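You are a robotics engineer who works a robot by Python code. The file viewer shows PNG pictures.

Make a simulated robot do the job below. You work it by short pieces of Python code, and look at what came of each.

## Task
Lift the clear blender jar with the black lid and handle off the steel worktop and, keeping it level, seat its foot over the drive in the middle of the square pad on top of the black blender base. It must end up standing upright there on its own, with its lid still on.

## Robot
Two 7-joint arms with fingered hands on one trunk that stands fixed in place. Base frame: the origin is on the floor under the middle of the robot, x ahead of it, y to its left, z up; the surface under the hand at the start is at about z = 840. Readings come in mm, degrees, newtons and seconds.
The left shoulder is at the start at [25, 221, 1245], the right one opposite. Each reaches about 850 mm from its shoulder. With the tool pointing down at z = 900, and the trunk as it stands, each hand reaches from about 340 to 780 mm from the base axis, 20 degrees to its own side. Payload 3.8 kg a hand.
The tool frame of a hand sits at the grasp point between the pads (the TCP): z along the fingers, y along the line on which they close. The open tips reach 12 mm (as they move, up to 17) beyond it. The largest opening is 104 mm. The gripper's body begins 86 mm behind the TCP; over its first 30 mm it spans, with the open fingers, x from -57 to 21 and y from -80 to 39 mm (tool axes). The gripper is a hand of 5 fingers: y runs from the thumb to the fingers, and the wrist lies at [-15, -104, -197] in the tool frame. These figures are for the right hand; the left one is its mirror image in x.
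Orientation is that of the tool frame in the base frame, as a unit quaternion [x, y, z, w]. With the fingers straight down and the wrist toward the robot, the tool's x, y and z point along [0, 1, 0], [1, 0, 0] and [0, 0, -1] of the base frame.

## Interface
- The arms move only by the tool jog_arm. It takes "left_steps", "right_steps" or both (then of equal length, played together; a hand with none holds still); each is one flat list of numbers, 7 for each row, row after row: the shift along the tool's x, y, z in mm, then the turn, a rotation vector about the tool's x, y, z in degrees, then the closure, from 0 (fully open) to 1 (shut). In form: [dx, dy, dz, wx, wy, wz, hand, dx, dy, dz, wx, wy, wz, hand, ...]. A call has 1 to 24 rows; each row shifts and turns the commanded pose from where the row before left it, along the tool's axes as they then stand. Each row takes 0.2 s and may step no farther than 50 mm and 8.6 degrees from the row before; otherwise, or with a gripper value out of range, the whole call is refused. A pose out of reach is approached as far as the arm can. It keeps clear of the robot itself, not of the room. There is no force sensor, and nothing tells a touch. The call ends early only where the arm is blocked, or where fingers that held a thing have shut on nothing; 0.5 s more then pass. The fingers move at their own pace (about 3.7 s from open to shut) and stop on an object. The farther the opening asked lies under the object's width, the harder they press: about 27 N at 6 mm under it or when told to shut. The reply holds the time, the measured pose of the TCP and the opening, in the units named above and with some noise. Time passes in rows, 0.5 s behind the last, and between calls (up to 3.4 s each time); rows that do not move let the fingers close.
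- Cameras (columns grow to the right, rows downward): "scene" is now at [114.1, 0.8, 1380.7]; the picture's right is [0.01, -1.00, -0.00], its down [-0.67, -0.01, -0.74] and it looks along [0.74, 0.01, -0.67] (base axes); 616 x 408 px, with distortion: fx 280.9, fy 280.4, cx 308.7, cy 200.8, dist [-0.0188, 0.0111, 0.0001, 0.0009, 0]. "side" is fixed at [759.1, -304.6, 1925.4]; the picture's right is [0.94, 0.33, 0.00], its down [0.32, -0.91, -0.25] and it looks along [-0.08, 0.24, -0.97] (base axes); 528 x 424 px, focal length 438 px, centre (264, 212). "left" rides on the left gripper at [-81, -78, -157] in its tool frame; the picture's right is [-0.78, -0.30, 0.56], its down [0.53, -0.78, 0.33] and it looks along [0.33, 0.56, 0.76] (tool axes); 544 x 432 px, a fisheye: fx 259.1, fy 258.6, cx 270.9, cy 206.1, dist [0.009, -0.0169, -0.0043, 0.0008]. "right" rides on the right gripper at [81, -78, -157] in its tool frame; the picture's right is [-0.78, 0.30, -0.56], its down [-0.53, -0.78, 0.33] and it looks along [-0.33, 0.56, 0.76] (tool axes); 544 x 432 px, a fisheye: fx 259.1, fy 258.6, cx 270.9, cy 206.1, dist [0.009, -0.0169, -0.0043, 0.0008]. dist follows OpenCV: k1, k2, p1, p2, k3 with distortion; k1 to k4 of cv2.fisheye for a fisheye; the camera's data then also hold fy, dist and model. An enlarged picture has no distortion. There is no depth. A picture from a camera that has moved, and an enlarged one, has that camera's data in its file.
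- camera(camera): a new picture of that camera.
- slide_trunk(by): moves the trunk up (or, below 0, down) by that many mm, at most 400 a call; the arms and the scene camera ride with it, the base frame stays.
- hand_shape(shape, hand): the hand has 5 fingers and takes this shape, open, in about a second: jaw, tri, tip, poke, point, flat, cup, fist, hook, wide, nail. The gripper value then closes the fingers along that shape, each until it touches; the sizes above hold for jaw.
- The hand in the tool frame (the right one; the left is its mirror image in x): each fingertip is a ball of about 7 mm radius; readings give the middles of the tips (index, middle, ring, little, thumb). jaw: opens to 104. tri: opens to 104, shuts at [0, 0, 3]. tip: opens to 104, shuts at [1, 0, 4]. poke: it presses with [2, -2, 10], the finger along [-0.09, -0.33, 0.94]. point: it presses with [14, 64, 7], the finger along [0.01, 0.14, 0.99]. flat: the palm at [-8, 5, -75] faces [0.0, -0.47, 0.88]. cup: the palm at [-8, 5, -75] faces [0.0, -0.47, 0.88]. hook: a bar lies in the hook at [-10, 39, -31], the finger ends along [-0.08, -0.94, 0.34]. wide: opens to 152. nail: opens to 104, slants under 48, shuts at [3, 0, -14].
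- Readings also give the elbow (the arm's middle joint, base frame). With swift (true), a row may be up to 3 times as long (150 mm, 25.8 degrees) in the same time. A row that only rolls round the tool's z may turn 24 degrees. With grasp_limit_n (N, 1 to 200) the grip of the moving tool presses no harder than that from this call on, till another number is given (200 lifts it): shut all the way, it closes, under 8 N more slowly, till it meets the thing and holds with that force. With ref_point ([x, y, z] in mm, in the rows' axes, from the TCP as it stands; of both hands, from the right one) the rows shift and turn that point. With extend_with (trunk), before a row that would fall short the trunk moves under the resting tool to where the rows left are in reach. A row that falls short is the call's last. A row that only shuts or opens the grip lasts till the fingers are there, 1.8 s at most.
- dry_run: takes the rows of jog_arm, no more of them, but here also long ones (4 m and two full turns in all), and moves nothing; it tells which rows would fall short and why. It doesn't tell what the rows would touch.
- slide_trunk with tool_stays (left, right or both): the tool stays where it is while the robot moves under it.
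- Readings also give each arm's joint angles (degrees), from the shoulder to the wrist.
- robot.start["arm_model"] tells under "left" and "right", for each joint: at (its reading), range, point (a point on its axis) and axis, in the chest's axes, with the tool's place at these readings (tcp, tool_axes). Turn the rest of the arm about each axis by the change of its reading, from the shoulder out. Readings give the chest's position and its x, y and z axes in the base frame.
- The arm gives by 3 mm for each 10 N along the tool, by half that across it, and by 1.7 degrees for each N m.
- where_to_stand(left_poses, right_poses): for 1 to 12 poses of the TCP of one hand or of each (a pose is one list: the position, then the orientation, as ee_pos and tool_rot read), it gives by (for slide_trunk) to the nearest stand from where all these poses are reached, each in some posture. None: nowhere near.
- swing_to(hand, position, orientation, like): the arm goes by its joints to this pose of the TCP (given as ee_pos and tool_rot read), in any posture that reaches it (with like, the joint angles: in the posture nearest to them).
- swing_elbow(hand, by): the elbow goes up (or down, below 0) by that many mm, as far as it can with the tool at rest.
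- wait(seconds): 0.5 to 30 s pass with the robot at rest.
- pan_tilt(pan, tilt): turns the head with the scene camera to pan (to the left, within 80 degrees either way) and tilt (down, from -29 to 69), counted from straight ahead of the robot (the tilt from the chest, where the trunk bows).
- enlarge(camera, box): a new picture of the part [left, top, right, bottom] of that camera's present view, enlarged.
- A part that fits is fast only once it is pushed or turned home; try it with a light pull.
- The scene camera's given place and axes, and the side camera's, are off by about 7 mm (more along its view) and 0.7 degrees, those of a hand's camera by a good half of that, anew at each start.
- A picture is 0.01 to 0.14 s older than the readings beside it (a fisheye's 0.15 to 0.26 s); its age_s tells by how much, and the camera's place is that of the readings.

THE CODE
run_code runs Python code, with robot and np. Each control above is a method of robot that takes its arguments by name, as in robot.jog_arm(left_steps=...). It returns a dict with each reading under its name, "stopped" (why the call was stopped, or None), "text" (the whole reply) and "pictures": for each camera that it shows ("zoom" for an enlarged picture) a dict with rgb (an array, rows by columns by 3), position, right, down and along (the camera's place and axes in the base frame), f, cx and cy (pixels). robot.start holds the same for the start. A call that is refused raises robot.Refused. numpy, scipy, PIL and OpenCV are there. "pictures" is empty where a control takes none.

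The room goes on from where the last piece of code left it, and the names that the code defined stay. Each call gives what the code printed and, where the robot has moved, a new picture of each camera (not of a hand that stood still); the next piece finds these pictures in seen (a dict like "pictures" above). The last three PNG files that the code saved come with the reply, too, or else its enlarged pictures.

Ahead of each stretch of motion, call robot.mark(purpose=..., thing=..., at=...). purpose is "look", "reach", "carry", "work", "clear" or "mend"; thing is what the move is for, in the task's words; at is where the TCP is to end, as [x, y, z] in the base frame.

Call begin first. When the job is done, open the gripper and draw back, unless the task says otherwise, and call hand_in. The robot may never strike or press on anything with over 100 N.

Request:
begin()

```text
The code runs in /workdir/runs/start0.
clock: 0.0
left_ee_pos: [499.0, 126.9, 1216.6]
left_tool_rot: [0.707, 0.707, 0.001, 0.0]
left_grip_width: 103.6
left_shape: jaw
left_fingertips: [[-6.0, 58.2, 3.5], [11.0, 59.1, 4.1], [28.4, 60.8, -0.8], [43.6, 56.8, -18.6], [0.7, -58.7, 2.5]]
left_joint angles: [76.4, 31.7, -40.7, 108.0, 49.9, -112.2, 48.2]
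left_elbow: [277.4, 358.6, 1191.7]
right_ee_pos: [447.8, -322.9, 1186.4]
right_tool_rot: [0.707, 0.707, -0.001, -0.001]
right_grip_width: 103.3
right_shape: jaw
right_fingertips: [[6.2, 58.3, 3.0], [-10.4, 59.3, 4.2], [-27.7, 59.6, -0.1], [-43.3, 57.2, -19.3], [-0.3, -58.9, 1.5]]
right_joint angles: [48.0, 66.7, -12.4, 119.2, 68.0, -98.0, 31.8]
right_elbow: [130.1, -488.8, 1180.2]
trunk travel left (down, up): [-318.0, 138.0]
chest position: [-15.0, -0.1, 1246.8]
chest axes: [[0.9987, 0.0002, -0.0519], [-0.0002, 1.0, 0.0001], [0.0519, 0.0, 0.9987]]
head pan, tilt: [0.5, 39.3]
at 0 s; pictures: scene, right, left, side
```

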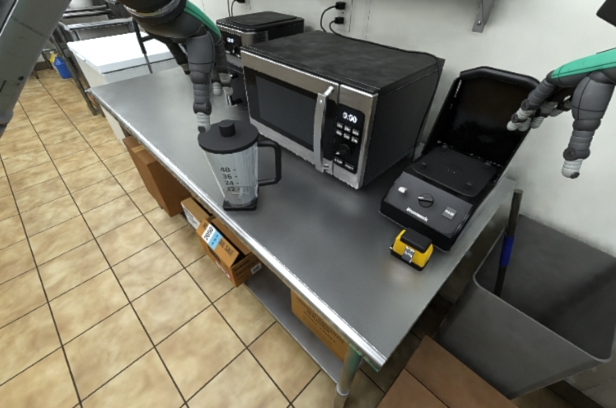

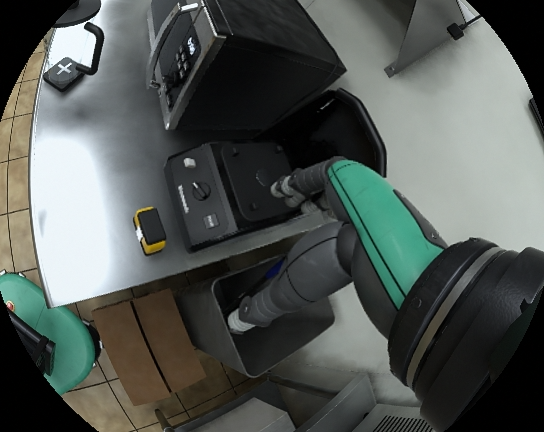

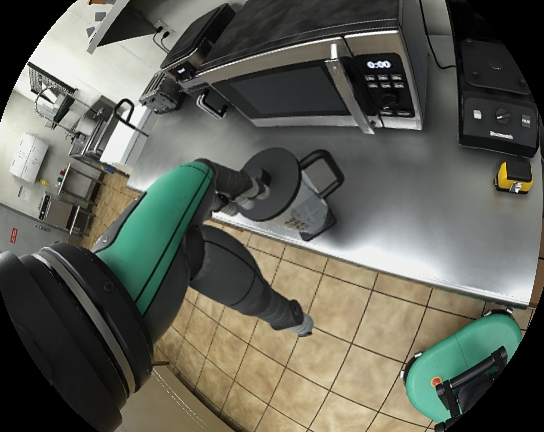

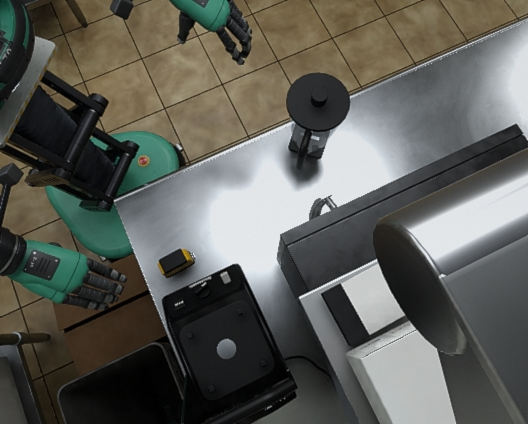

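```python
import cv2, json
from PIL import Image
st=robot.start
print(st.keys())
for k,p in st['pictures'].items():
    print(k,{a:(b if a!='rgb' else b.shape) for a,b in p.items()})
print(st['arm_model'])
z1=robot.enlarge(camera='scene',box=[180,105,300,225])['pictures']['zoom']
z2=robot.enlarge(camera='side',box=[265,60,375,180])['pictures']['zoom']
z3=robot.enlarge(camera='side',box=[150,255,310,424])['pictures']['zoom']
for z in (z1,z2,z3): print({a:(b if a!='rgb' else b.shape) for a,b in z.items()})
```

```text
dict_keys(['stopped', 'text', 'clock', 'left_ee_pos', 'left_tool_rot', 'left_grip_width', 'left_shape', 'left_fingertips', 'left_joint angles', 'left_elbow', 'right_ee_pos', 'right_tool_rot', 'right_grip_width', 'right_shape', 'right_fingertips', 'right_joint angles', 'right_elbow', 'trunk travel left (down, up)', 'chest position', 'chest axes', 'head pan, tilt', 'pictures', 'arm_model'])
scene {'position': array([1.1410e+02, 8.0000e-01, 1.3807e+03]), 'right': array([ 9.2e-03, -1.0e+00, -5.0e-04]), 'down': array([-0.6731, -0.0058, -0.7395]), 'along': array([ 0.7395,  0.0071, -0.6731]), 'f': 280.9, 'cx': 308.7, 'cy': 200.8, 'fy': 280.4, 'dist': array([-0.0188,  0.0111,  0.0001,  0.0009,  0.    ]), 'model': 'radial', 'age_s': 0.096, 'rgb': (408, 616, 3)}
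right {'position': array([ 368.8, -241.2, 1342.7]), 'right': array([ 0.2962, -0.7752,  0.558 ]), 'down': array([-0.7767, -0.5356, -0.3317]), 'along': array([ 0.556 , -0.3351, -0.7607]), 'f': 259.1, 'cx': 270.9, 'cy': 206.1, 'fy': 258.6, 'dist': array([ 0.009 , -0.0169, -0.0043,  0.0008]), 'model': 'fisheye', 'age_s': 0.206, 'rgb': (432, 544, 3)}
left {'position': array([ 422.1,   43.4, 1372.9]), 'right': array([-0.2956, -0.7767, -0.5562]), 'down': array([-0.7779,  0.5337, -0.3316]), 'along': array([ 0.5545,  0.3347, -0.762 ]), 'f': 259.1, 'cx': 270.9, 'cy': 206.1, 'fy': 258.6, 'dist': array([ 0.009 , -0.0169, -0.0043,  0.0008]), 'model': 'fisheye', 'age_s': 0.2, 'rgb': (432, 544, 3)}
side {'position': array([ 759.1, -304.6, 1925.4]), 'right': array([0.9432, 0.3321, 0.    ]), 'down': array([ 0.3215, -0.9132, -0.2502]), 'along': array([-0.0831,  0.236 , -0.9682]), 'f': 438.1, 'cx': 264.0, 'cy': 212.0, 'age_s': 0.103, 'rgb': (424, 528, 3)}
{'left': {'at': [76.4, 31.72, -40.66, 107.98, 49.89, -112.2, 48.15], 'range': [[-66.0, 170.0], [-23.0, 147.0], [-147.0, 147.0], [2.0, 144.0], [-164.0, 164.0], [-115.0, 115.0], [-172.0, 172.0]], 'point': [[39.7, 152.1, 0.2], [39.7, 221.2, 0.2], [112.2, 267.2, -17.3], [296.3, 358.3, -38.7], [348.5, 295.7, 33.7], [400.0, 141.9, 186.8], [435.3, 141.9, 144.7]], 'axis': [[0.0, -1.0, 0.0001], [0.2349, 0.0001, 0.972], [-0.8268, -0.5258, 0.1999], [0.2346, -0.6453, -0.727], [-0.2311, 0.6894, -0.6865], [-0.5709, -0.6674, -0.4781], [-0.6421, 0.0, 0.7666]], 'slides': [False, False, False, False, False, False, False], 'tcp': [514.5, 126.9, -4.8], 'tool_axes': [[-0.0003, 1.0, -0.0003], [0.9987, 0.0003, 0.0514], [0.0514, -0.0003, -0.9987]]}, 'right': {'at': [47.96, 66.69, -12.41, 119.19, 68.02, -98.02, 31.77], 'range': [[-66.0, 170.0], [-23.0, 147.0], [-147.0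, 147.0], [2.0, 144.0], [-164.0, 164.0], [-115.0, 115.0], [-172.0, 172.0]], 'point': [[39.7, -152.0, 0.3], [39.7, -221.0, 0.3], [65.5, -301.5, -22.9], [149.2, -486.7, -59.5], [226.7, -454.4, 10.1], [350.6, -338.0, 154.4], [385.9, -337.9, 112.3]], 'axis': [[0.0, -1.0, 0.0001], [-0.6695, 0.0, -0.7428], [0.2939, -0.9184, -0.2648], [-0.5224, -0.3864, 0.7601], [0.5555, 0.5221, 0.6472], [0.4044, -0.8497, 0.3384], [0.6419, 0.0002, -0.7668]], 'slides': [False, False, False, False, False, False, False], 'tcp': [464.9, -323.0, -37.2], 'tool_axes': [[-0.0008, 1.0, -0.0005], [0.9987, 0.0009, 0.0512], [0.0512, -0.0004, -0.9987]]}}
{'position': array([1.1410e+02, 8.0000e-01, 1.3807e+03]), 'right': array([ 9.2e-03, -1.0e+00, -5.0e-04]), 'down': array([-0.6731, -0.0058, -0.7395]), 'along': array([ 0.7395,  0.0071, -0.6731]), 'f': 954.2, 'cx': 542.6, 'cy': 328.0, 'age_s': 0.096, 'rgb': (411, 616, 3)}
{'position': array([ 759.1, -304.6, 1925.4]), 'right': array([0.9432, 0.3321, 0.    ]), 'down': array([ 0.3215, -0.9132, -0.2502]), 'along': array([-0.0831,  0.236 , -0.9682]), 'f': 1547.9, 'cx': 66.1, 'cy': 537.1, 'age_s': 0.103, 'rgb': (424, 528, 3)}
{'position': array([ 759.1, -304.6, 1925.4]), 'right': array([0.9432, 0.3321, 0.    ]), 'down': array([ 0.3215, -0.9132, -0.2502]), 'along': array([-0.0831,  0.236 , -0.9682]), 'f': 1099.1, 'cx': 349.3, 'cy': -107.9, 'age_s': 0.103, 'rgb': (424, 528, 3)}
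at 0 s; pictures: 002_zoom.png, 003_zoom.png, 004_zoom.png
```

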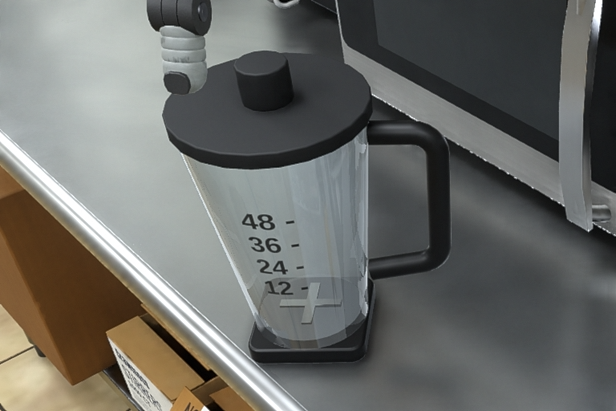

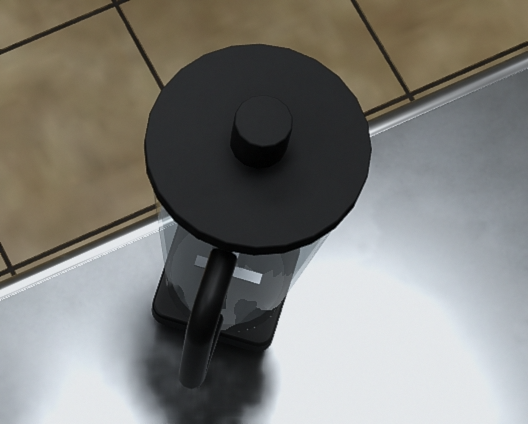

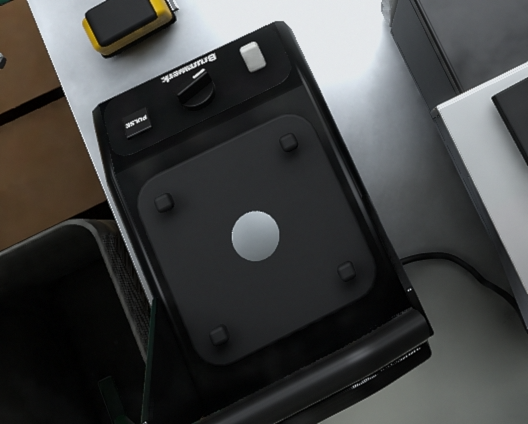

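```python
z4=robot.enlarge(camera='scene',box=[370,60,550,260])['pictures']['zoom']
z5=robot.enlarge(camera='right',box=[155,85,395,265])['pictures']['zoom']
z6=robot.enlarge(camera='left',box=[230,135,360,250])['pictures']['zoom']
def gam(z,name,g=0.55,s=1.6):
    im=(255*(z['rgb']/255.)**g).astype(np.uint8)
    im=cv2.resize(im,None,fx=s,fy=s,interpolation=cv2.INTER_CUBIC)
    Image.fromarray(im).save(name)
gam(z4,'a.png',s=2);gam(z5,'b.png',s=2);gam(z6,'c.png',s=2)
for z in (z4,z5,z6): print({a:(b if a!='rgb' else b.shape) for a,b in z.items()})
```

```text
{'position': array([1.1410e+02, 8.0000e-01, 1.3807e+03]), 'right': array([ 9.2e-03, -1.0e+00, -5.0e-04]), 'down': array([-0.6731, -0.0058, -0.7395]), 'along': array([ 0.7395,  0.0071, -0.6731]), 'f': 572.3, 'cx': -1.7, 'cy': 289.1, 'age_s': 0.096, 'rgb': (411, 616, 3)}
{'position': array([ 368.8, -241.2, 1342.7]), 'right': array([ 0.2962, -0.7752,  0.558 ]), 'down': array([-0.7767, -0.5356, -0.3317]), 'along': array([ 0.556 , -0.3351, -0.7607]), 'f': 500.2, 'cx': 260.8, 'cy': 347.4, 'age_s': 0.206, 'rgb': (544, 544, 3)}
{'position': array([ 422.1,   43.4, 1372.9]), 'right': array([-0.2956, -0.7767, -0.5562]), 'down': array([-0.7779,  0.5337, -0.3316]), 'along': array([ 0.5545,  0.3347, -0.762 ]), 'f': 1024.5, 'cx': 167.2, 'cy': 331.0, 'age_s': 0.2, 'rgb': (544, 544, 3)}
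at 0 s; pictures: a.png, b.png, c.png
```

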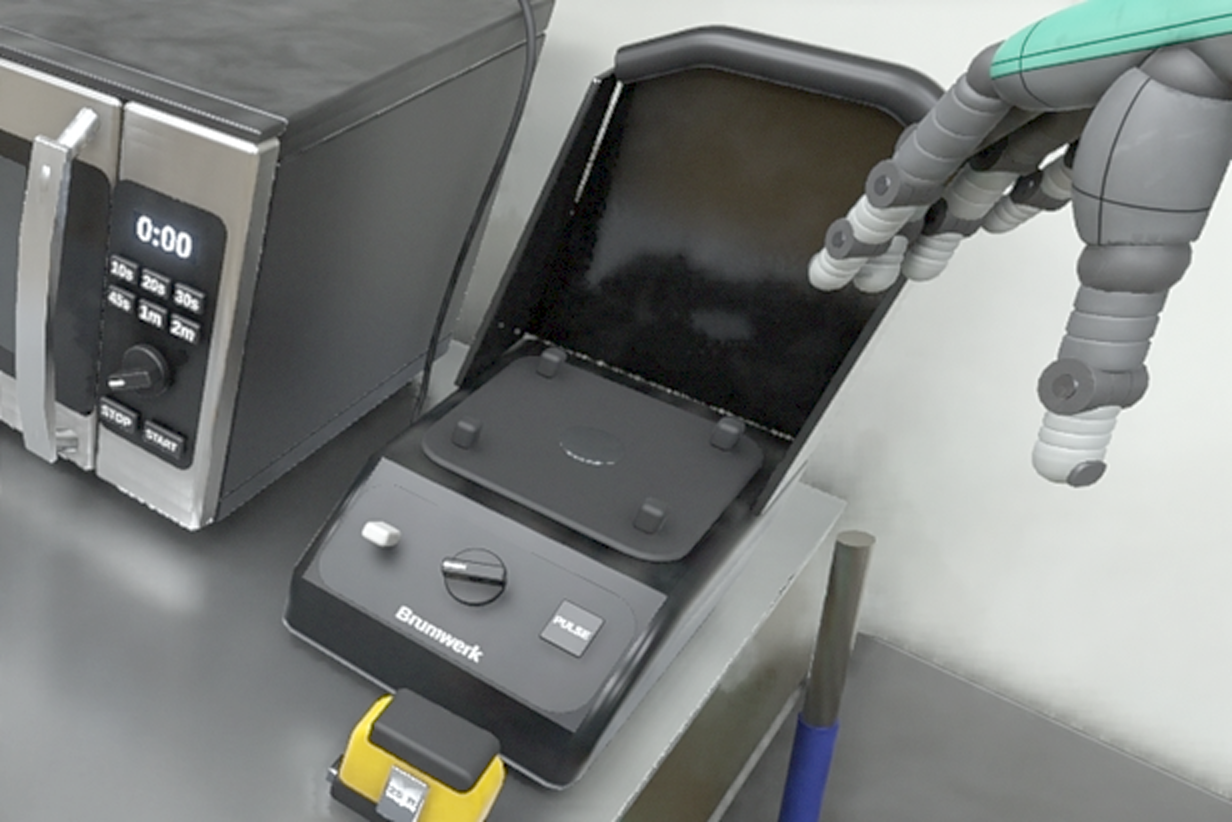

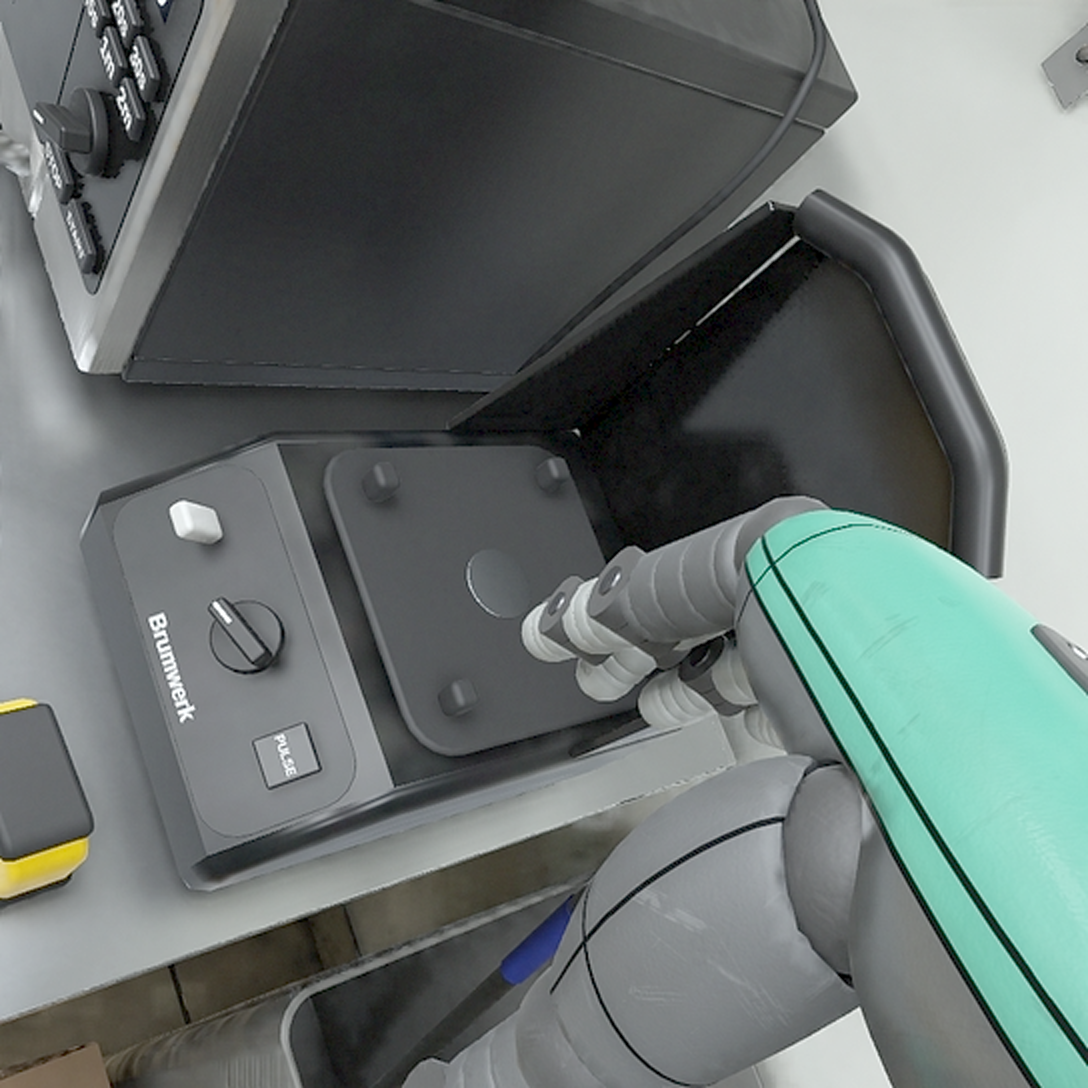

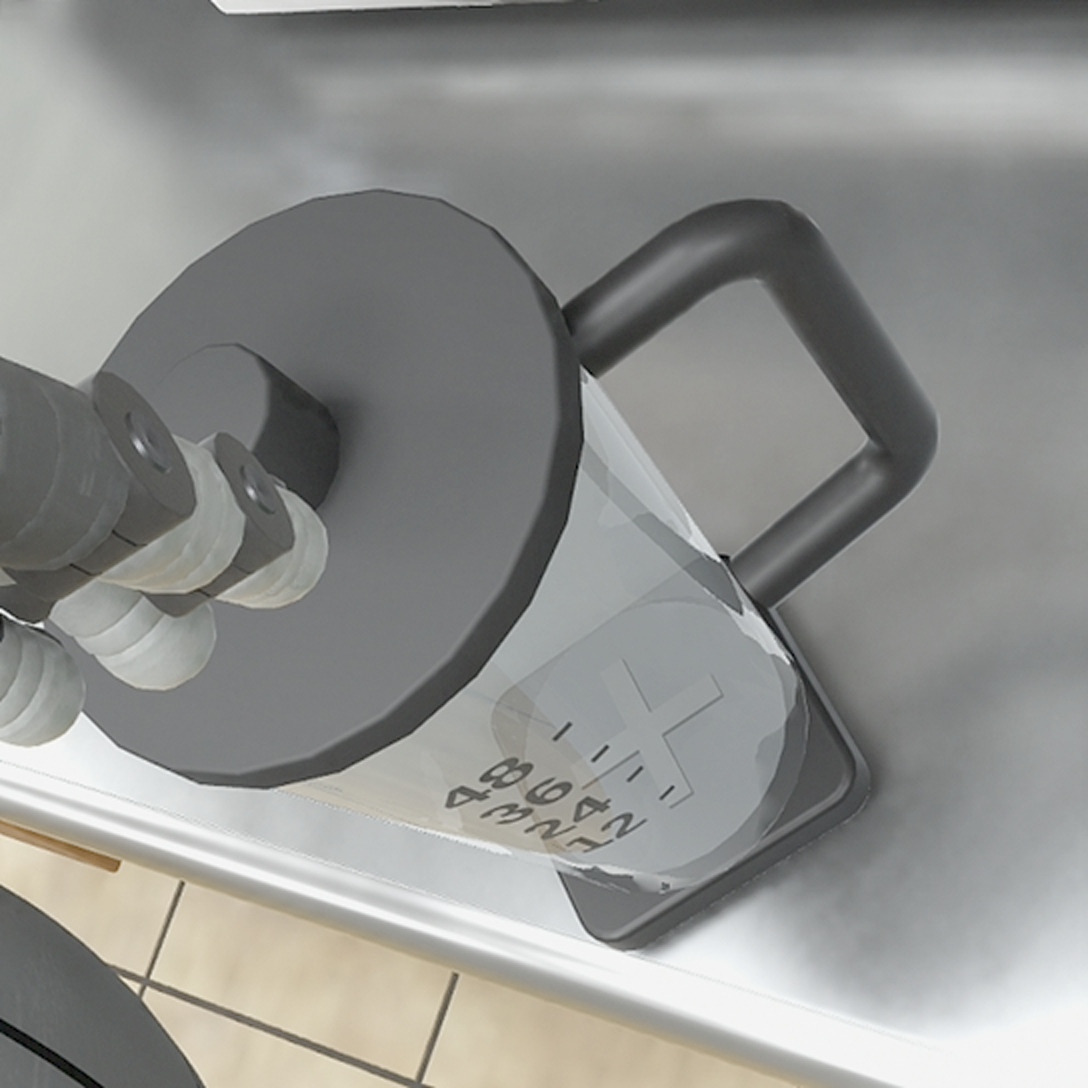

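```python
np.set_printoptions(precision=1,suppress=True)
def ray(p,u,v):
    fy=p.get('fy',p['f'])
    if 'dist' in p:
        K=np.array([[p['f'],0,p['cx']],[0,fy,p['cy']],[0,0,1.]])
        pt=np.array([[[u,v]]],float)
        if p['model']=='fisheye': x,y=cv2.fisheye.undistortPoints(pt,K,np.array(p['dist'],float))[0,0]
        else: x,y=cv2.undistortPoints(pt,K,np.array(p['dist'],float))[0,0]
    else: x,y=(u-p['cx'])/p['f'],(v-p['cy'])/fy
    d=x*np.array(p['right'])+y*np.array(p['down'])+np.array(p['along'])
    return np.array(p['position'],float),d/np.linalg.norm(d)
def proj(p,P):
    P=np.atleast_2d(np.array(P,float))-p['position']
    C=np.stack([P@p['right'],P@p['down'],P@p['along']],1)
    fy=p.get('fy',p['f'])
    K=np.array([[p['f'],0,p['cx']],[0,fy,p['cy']],[0,0,1.]])
    if 'dist' in p:
        if p['model']=='fisheye': return cv2.fisheye.projectPoints(C[None],np.zeros(3),np.zeros(3),K,np.array(p['dist'],float))[0][0]
        return cv2.projectPoints(C,np.zeros(3),np.zeros(3),K,np.array(p['dist'],float))[0][:,0]
    return np.stack([p['cx']+p['f']*C[:,0]/C[:,2],p['cy']+fy*C[:,1]/C[:,2]],1)
def tri(*obs):
    A=np.zeros((3,3));b=np.zeros(3);rs=[]
    for p,u,v in obs:
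        o,d=ray(p,u,v);M=np.eye(3)-np.outer(d,d);A+=M;b+=M@o;rs.append((o,M))
    X=np.linalg.solve(A,b)
    return X,np.array([np.linalg.norm(M@(X-o)) for o,M in rs])
def onz(p,u,v,z):
    o,d=ray(p,u,v);return o+d*(z-o[2])/d[2]
h=lambda p,u,v:(p,(u-.5)/2,(v-.5)/2)
print('drive',tri((z3,255.5,236),h(z4,588,446),h(z5,498,583)))
print('A',tri((z3,290,142),h(z4,466,425),h(z5,383,473)))
print('B',tri((z3,164,202),h(z4,653,508),h(z5,459,690)))
print('C',tri((z3,219,335),h(z4,730,425)))
print('D',tri((z3,347,271),h(z4,553,355),h(z5,556,467)))
print('knob',tri((z2,263,122),(z1,261,63),h(z6,210,405)))
print('switch',tri((z3,252,56),h(z4,380,531),h(z5,192,517)))
print('pulse',tri((z3,137,122),h(z4,572,627),h(z5,286,756)))
print('foot FR',tri((z1,362,360),h(z6,872,800),(z2,153,318)))
print('foot FL',tri((z1,251,360),h(z6,625,950)))
S=st['pictures']
print('table corner',tri((S['scene'],381,366),(S['side'],115,201),(S['right'],51,305),(S['left'],530,305)))
gam(z1,'a.png',s=2);gam(z2,'b.png',s=2);gam(z3,'c.png',s=2)
```

```text
drive (array([ 703.4, -372.8,  956.9]), array([4.8, 7.8, 3. ]))
A (array([ 704.6, -291.4,  971.2]), array([4.1, 6.9, 2.9]))
B (array([ 622.4, -372. ,  972.6]), array([4.2, 5.9, 1.7]))
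C (array([ 703.9, -452.3,  974.5]), array([5.5, 5.5]))
D (array([ 784.4, -372.5,  972.7]), array([4.4, 6.9, 2.7]))
knob (array([ 712.6,  188.8, 1076.1]), array([0.3, 8.9, 8.6]))
switch (array([ 644.4, -231.6,  935.4]), array([4.3, 6.7, 2.4]))
pulse (array([ 568.2, -321.2,  930.9]), array([2.9, 6.3, 3.6]))
foot FR (array([669.6, 145.8, 835.9]), array([7.8, 6.2, 2.1]))
foot FL (array([661.2, 230.8, 845.6]), array([9.1, 9.1]))
table corner (array([ 287. , -137. ,  826.9]), array([10.6,  1.7,  4. , 10.4]))
at 0 s; pictures: a.png, b.png, c.png
```

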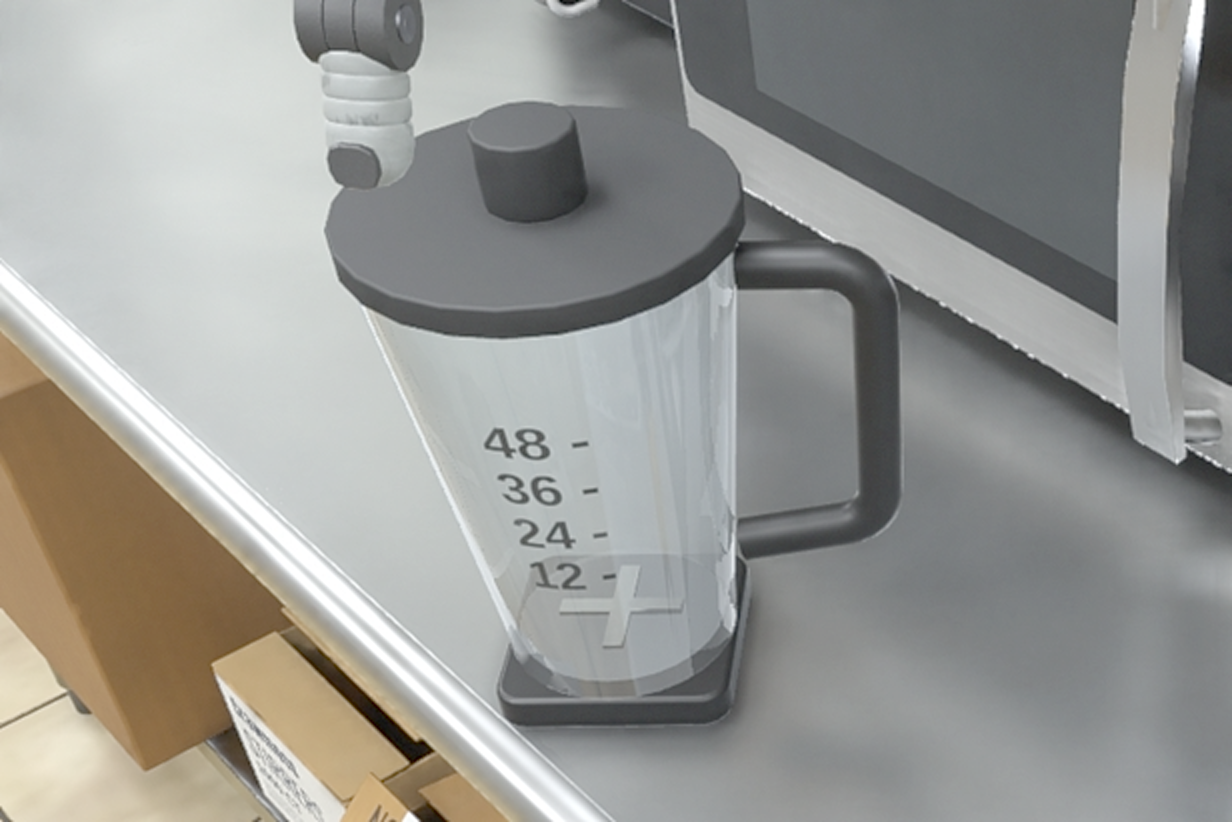

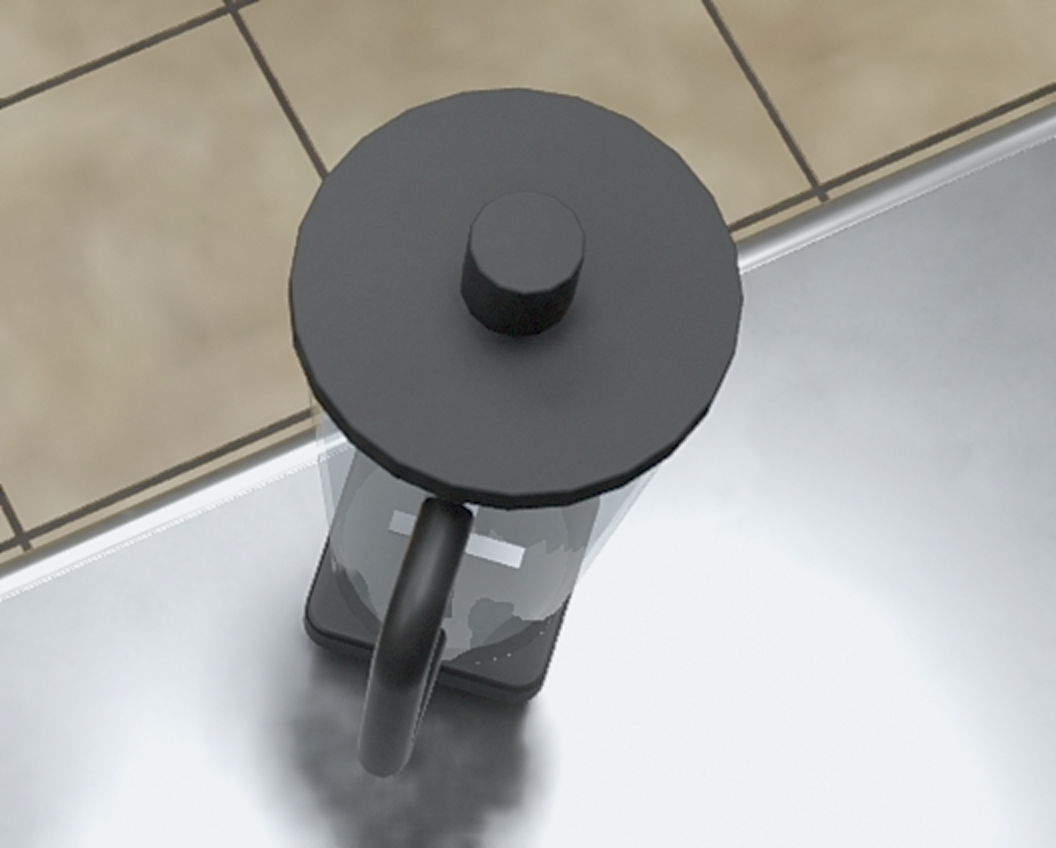

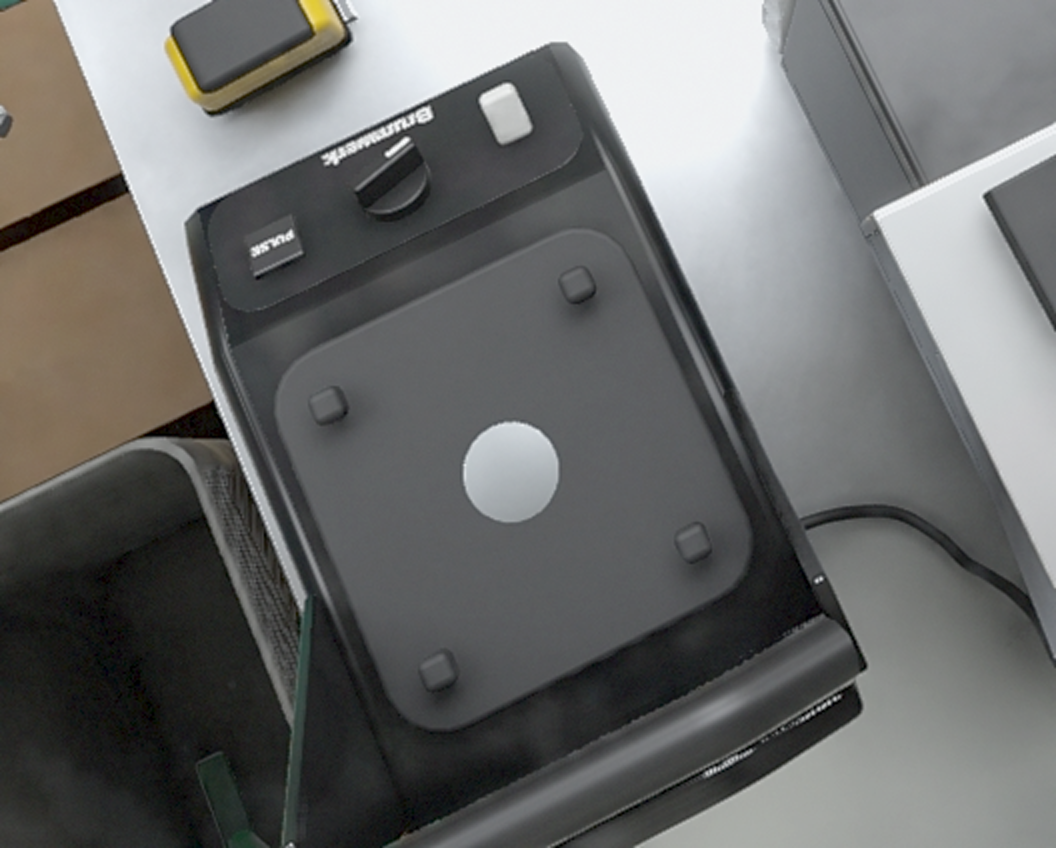

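```python
from scipy.spatial.transform import Rotation as Rot
def Rside(phi,hand='right',pitch=0):
    a=np.radians(phi);p=np.radians(pitch)
    z=np.array([np.cos(a)*np.cos(p),np.sin(a)*np.cos(p),-np.sin(p)])
    up=np.array([np.cos(a)*np.sin(p),np.sin(a)*np.sin(p),np.cos(p)])
    x=up if hand=='right' else -up
    return Rot.from_matrix(np.stack([x,np.cross(z,x),z],1))
def pose(P,R): return [float(a) for a in P]+[float(a) for a in R.as_quat()]
for phi in (-25,-10,5,15,25,35,45):
    r=robot.where_to_stand(right_poses=[pose([712,189,970],Rside(phi))])
    r2=robot.where_to_stand(right_poses=[pose([703,-372,1090],Rside(phi-49))])
    r3=robot.where_to_stand(right_poses=[pose([712,189,970],Rside(phi)),pose([703,-372,1090],Rside(phi-49))])
    print('R',phi,r['text'],'|',r2['text'],'|',r3['text'])
for phi in (-25,-45):
    r=robot.where_to_stand(left_poses=[pose([712,189,970],Rside(phi,'left'))])
    r2=robot.where_to_stand(left_poses=[pose([703,-372,1090],Rside(phi-49,'left'))])
    print('L',phi,r['text'],'|',r2['text'])
```

```text
R -25 by: None | by: None | by: None
R -10 by: None | by: -300.0 | by: None
R 5 by: None | by: -300.0 | by: None
R 15 by: None | by: -300.0 | by: None
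R 25 by: -300.0 | by: -200.0 | by: -300.0
R 35 by: None | by: -100.0 | by: None
R 45 by: None | by: -100.0 | by: None
L -25 by: -100.0 | by: None
L -45 by: -100.0 | by: None
at 0 s; pictures: scene, side
```

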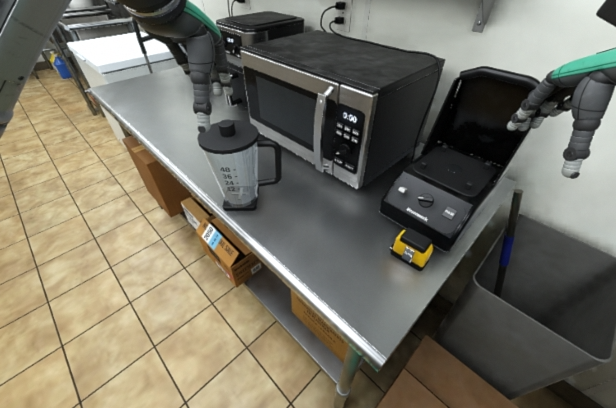

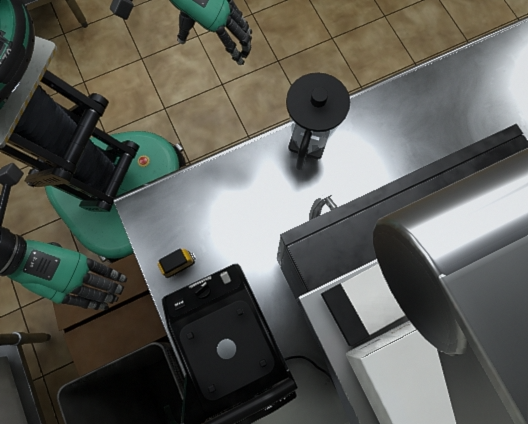

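```python
from scipy.optimize import least_squares
AM=st['arm_model']
def fk(q,hand='right',full=False):
    m=AM[hand];R=np.eye(3);t=np.zeros(3);pts=[]
    for i in range(7):
        p=np.array(m['point'][i]);a=np.array(m['axis'][i]);a=a/np.linalg.norm(a)
        pts.append(R@p+t)
        Ri=Rot.from_rotvec(a*np.radians(q[i]-m['at'][i])).as_matrix()
        t=R@(p-Ri@p)+t;R=R@Ri
    P=R@np.array(m['tcp'])+t;Rt=R@np.array(m['tool_axes']).T
    return (P,Rt,pts) if full else (P,Rt)
CP=np.array(st['chest position']);CR=np.array(st['chest axes']).T
def ik(P,R,hand='right',cp=CP,cr=CR,q0=None,w=0.02):
    m=AM[hand];lo,hi=np.array(m['range']).T
    q0=np.array(m['at']) if q0 is None else np.array(q0)
    Pc=cr.T@(np.array(P)-cp);Rc=cr.T@R.as_matrix()
    def f(q):
        p,r=fk(q,hand)
        return np.r_[p-Pc,5*np.degrees(Rot.from_matrix(r.T@Rc).as_rotvec()),w*(q-q0)]
    s=least_squares(f,np.clip(q0,lo+1,hi-1),bounds=(lo,hi))
    return s.x,np.linalg.norm(s.fun[:6])
for phi in (5,15,25,35,45,60):
    for P,ph in (([712,189,970],phi),([703,-372,1090],phi-49)):
        q,e=ik(P,Rside(ph),cp=CP+[0,0,-250]);print(phi,P,q,round(e,1))
def rows_between(P0,R0,P1,R1,g,n=1):
    out=[];rv=(R0.inv()*R1).as_rotvec();Pp=np.array(P0,float);Rp=R0
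    for i in range(1,n+1):
        P=np.array(P0)+(np.array(P1)-np.array(P0))*i/n;R=R0*Rot.from_rotvec(rv*i/n)
        out+=list(Rp.inv().apply(P-Pp))+list(np.degrees((Rp.inv()*R).as_rotvec()))+[g];Pp=P;Rp=R
    return [float(a) for a in out]
P0=np.array(st['right_ee_pos']);R0=Rot.from_quat(st['right_tool_rot'])
for P,ph in (([712,189,970],25),([712,189,970],35),([712,189,970],15),([720,78,970],60)):
    print(P,ph,robot.dry_run(right_steps=rows_between(P0,R0,P,Rside(ph),0))['text'])
```

```text
5 [712, 189, 970] [ 80.6 -23.  -72.8  40.7 -22.8 -84.1 172. ] 76.6
5 [703, -372, 1090] [ 95.2   7.4 -68.2  26.7 -20.7 -98.5 168.1] 0.1
15 [712, 189, 970] [ 79.4 -23.  -70.2  39.8 -24.9 -76.  172. ] 48.0
15 [703, -372, 1090] [ 85.   19.2 -55.   53.6 -29.5 -97.6 159.3] 0.0
25 [712, 189, 970] [ 78.  -23.  -66.5  38.3 -28.3 -66.7 172. ] 21.1
25 [703, -372, 1090] [ 77.2  25.  -46.2  68.2 -30.4 -91.1 153.2] 0.0
35 [712, 189, 970] [ 76.2 -21.1 -63.4  39.3 -30.7 -56.7 171.6] 0.1
35 [703, -372, 1090] [ 69.9  28.6 -37.3  78.4 -28.4 -82.6 147.2] 0.0
45 [712, 189, 970] [ 67.7 -16.7 -50.6  49.9 -35.1 -44.7 159.3] 0.1
45 [703, -372, 1090] [ 62.6  29.7 -26.9  85.4 -24.3 -72.6 139.5] 0.0
60 [712, 189, 970] [ 57.  -23.  -21.3  54.4 -19.4 -23.4 112.5] 0.1
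60 [703, -372, 1090] [ 54.   23.8  -7.4  90.4 -13.2 -57.4 118.2] 0.0
[712, 189, 970] 25 right hand would fall short: row 1 (row 1: the arm would meet the robot's body; short by 73.0 mm and 13.0 degrees; the last pose is in reach with the trunk moved by -300.0 mm; with extend_with the robot looks for a place from which the rows are in reach)
right fingertips at the last pose, as now bent (base frame): [[739.0, 138.0, 976.0], [740.0, 137.0, 959.0], [737.0, 136.0, 942.0], [719.0, 129.0, 927.0], [689.0, 243.0, 970.0]]
[712, 189, 970] 35 right hand would fall short: row 1 (row 1: the arm would meet the robot's body; short by 63.0 mm and 11.0 degrees; the last pose is in reach with the trunk moved by -100.0 mm; with extend_with the robot looks for a place from which the rows are in reach)
right fingertips at the last pose, as now bent (base frame): [[748.0, 143.0, 976.0], [749.0, 143.0, 959.0], [746.0, 141.0, 942.0], [729.0, 131.0, 927.0], [680.0, 238.0, 970.0]]
[712, 189, 970] 15 right hand would fall short: row 1 (row 1: joint 7 at its end (1 is at the shoulder); short by 88.0 mm and 16.0 degrees; no clear posture reaches the last pose from here; with extend_with the robot looks for a place from which the rows are in reach)
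right fingertips at the last pose, as now bent (base frame): [[730.0, 134.0, 976.0], [731.0, 133.0, 959.0], [727.0, 132.0, 942.0], [708.0, 129.0, 927.0], [698.0, 247.0, 970.0]]
[720, 78, 970] 60 every row is in reach
right fingertips at the last pose, as now bent (base frame): [[772.0, 52.0, 976.0], [773.0, 52.0, 959.0], [771.0, 49.0, 942.0], [760.0, 33.0, 927.0], [670.0, 109.0, 970.0]]
at 0 s; pictures: scene, side
```

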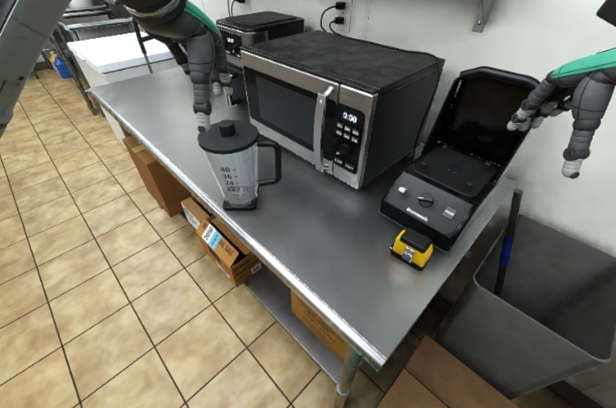

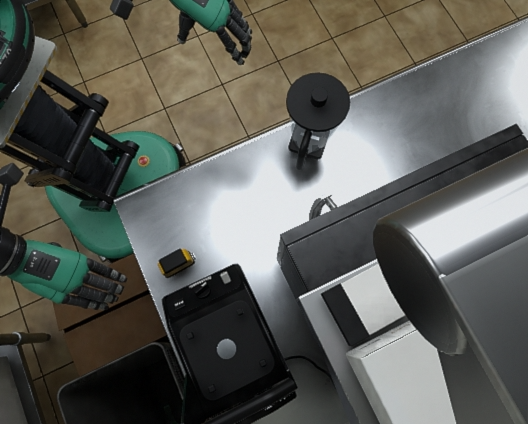

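```python
def Z(cam,box): return robot.enlarge(camera=cam,box=[int(b) for b in box])['pictures']['zoom']
z7=Z('left',[440,20,544,205]);z8=Z('right',[25,0,125,100]);z9=Z('left',[270,225,544,400])
gam(z7,'a.png',s=2);gam(z8,'b.png',s=2);gam(z9,'c.png',s=2,g=.9)
```

```text
at 0 s; pictures: a.png, b.png, c.png
```

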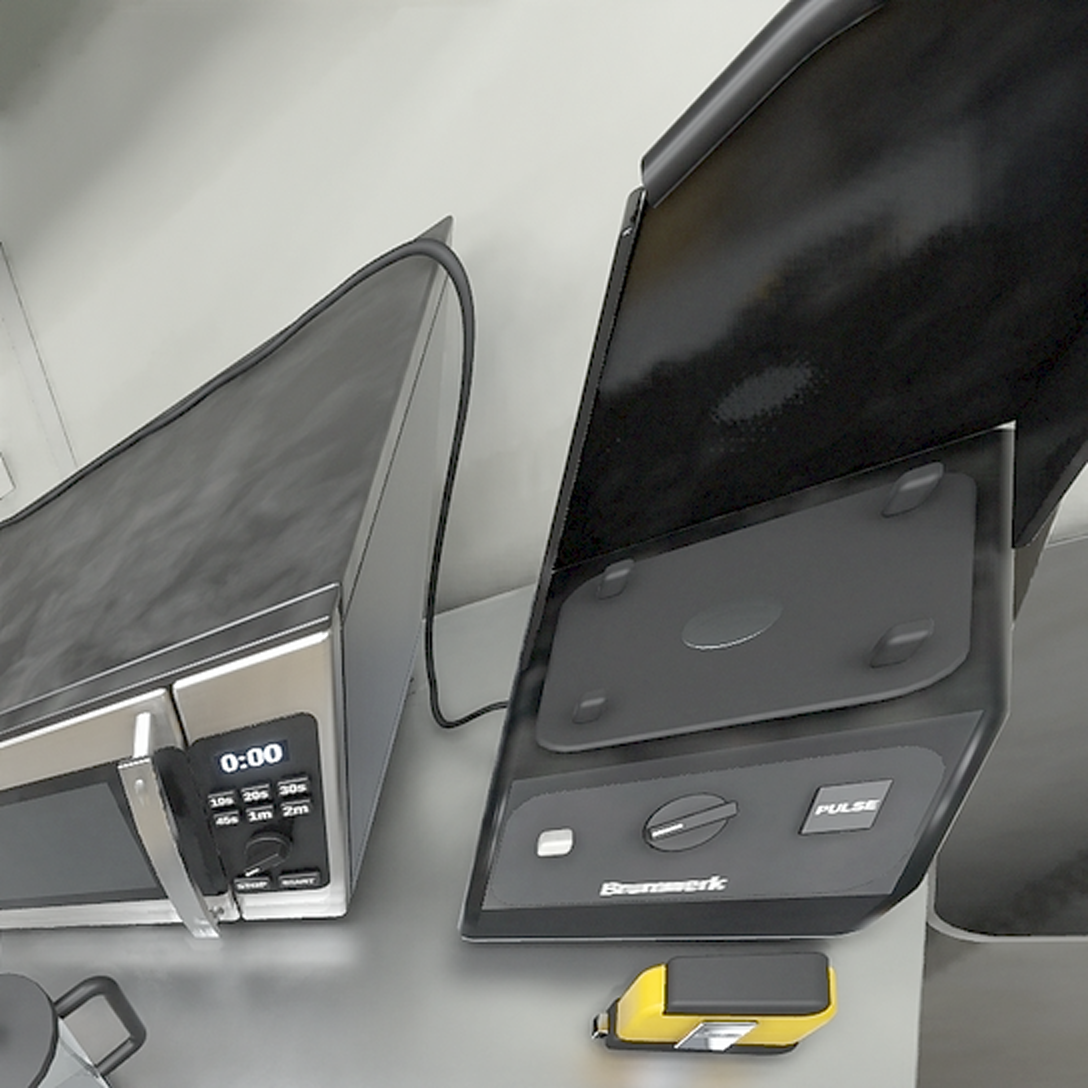

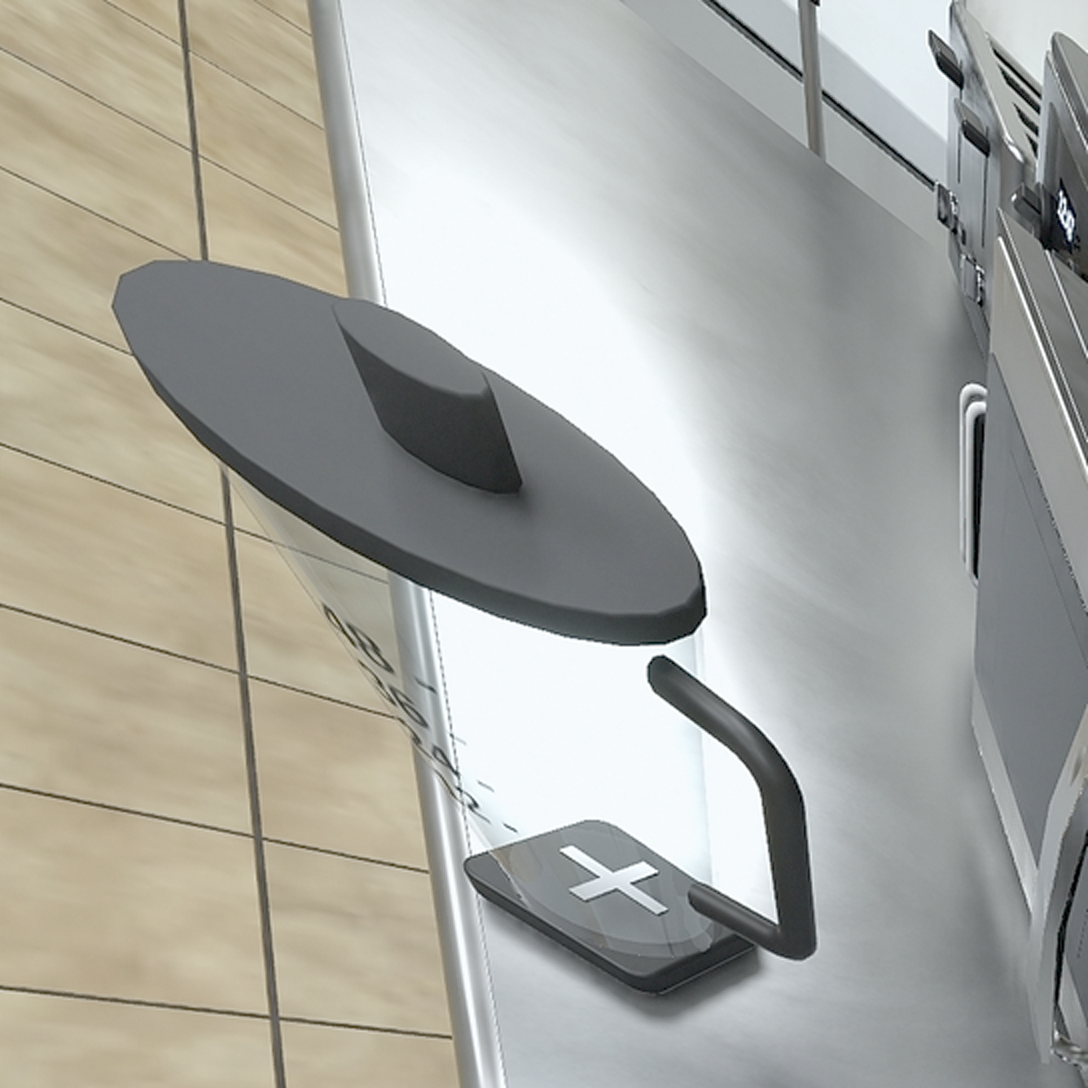

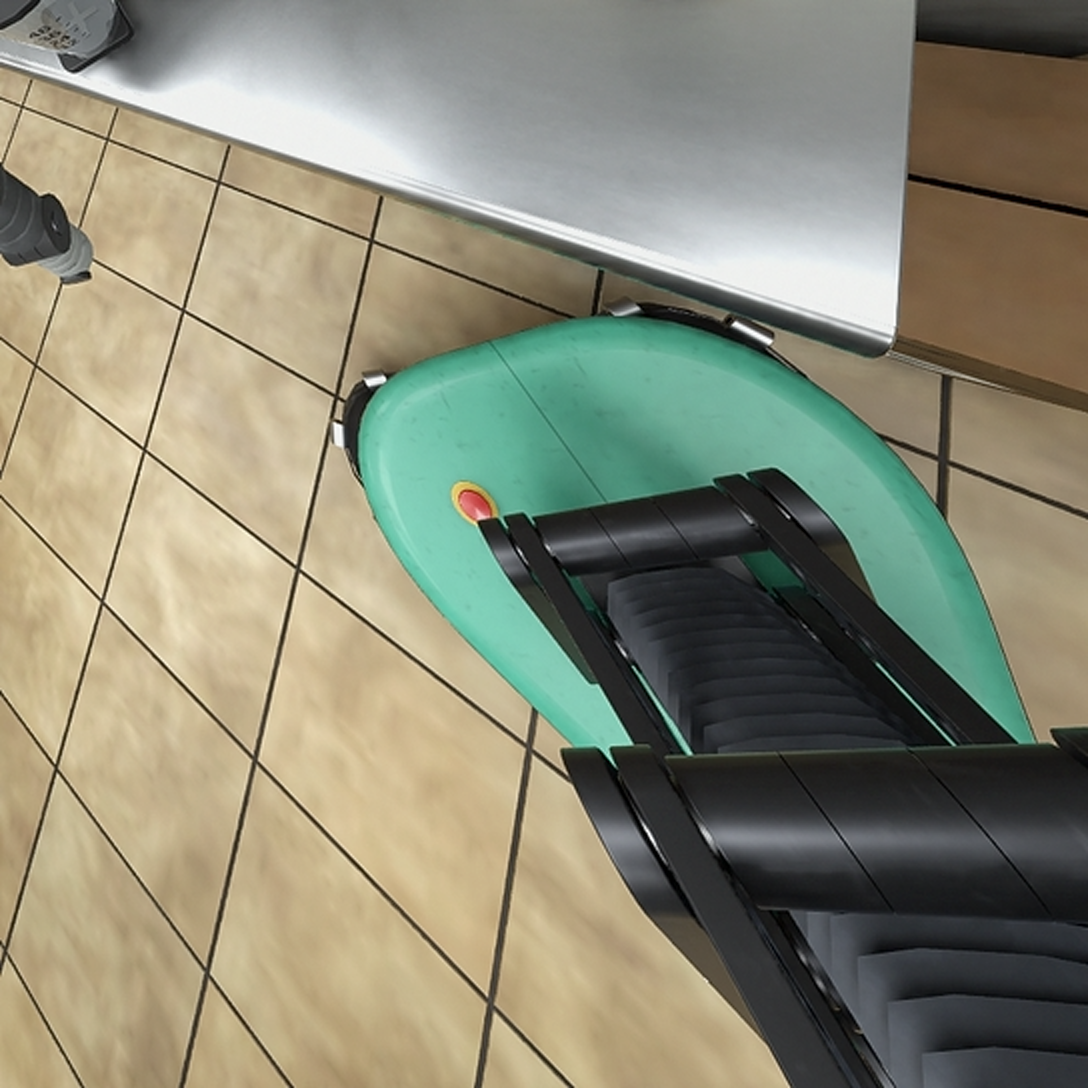

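```python
z10=Z('side',[150,0,280,100]);z11=Z('side',[20,235,140,325]);z12=Z('side',[90,90,290,290])
gam(z10,'a.png',s=2);gam(z11,'b.png',s=2);gam(z12,'c.png',s=2,g=.8)
```

```text
at 0 s; pictures: a.png, b.png, c.png
```

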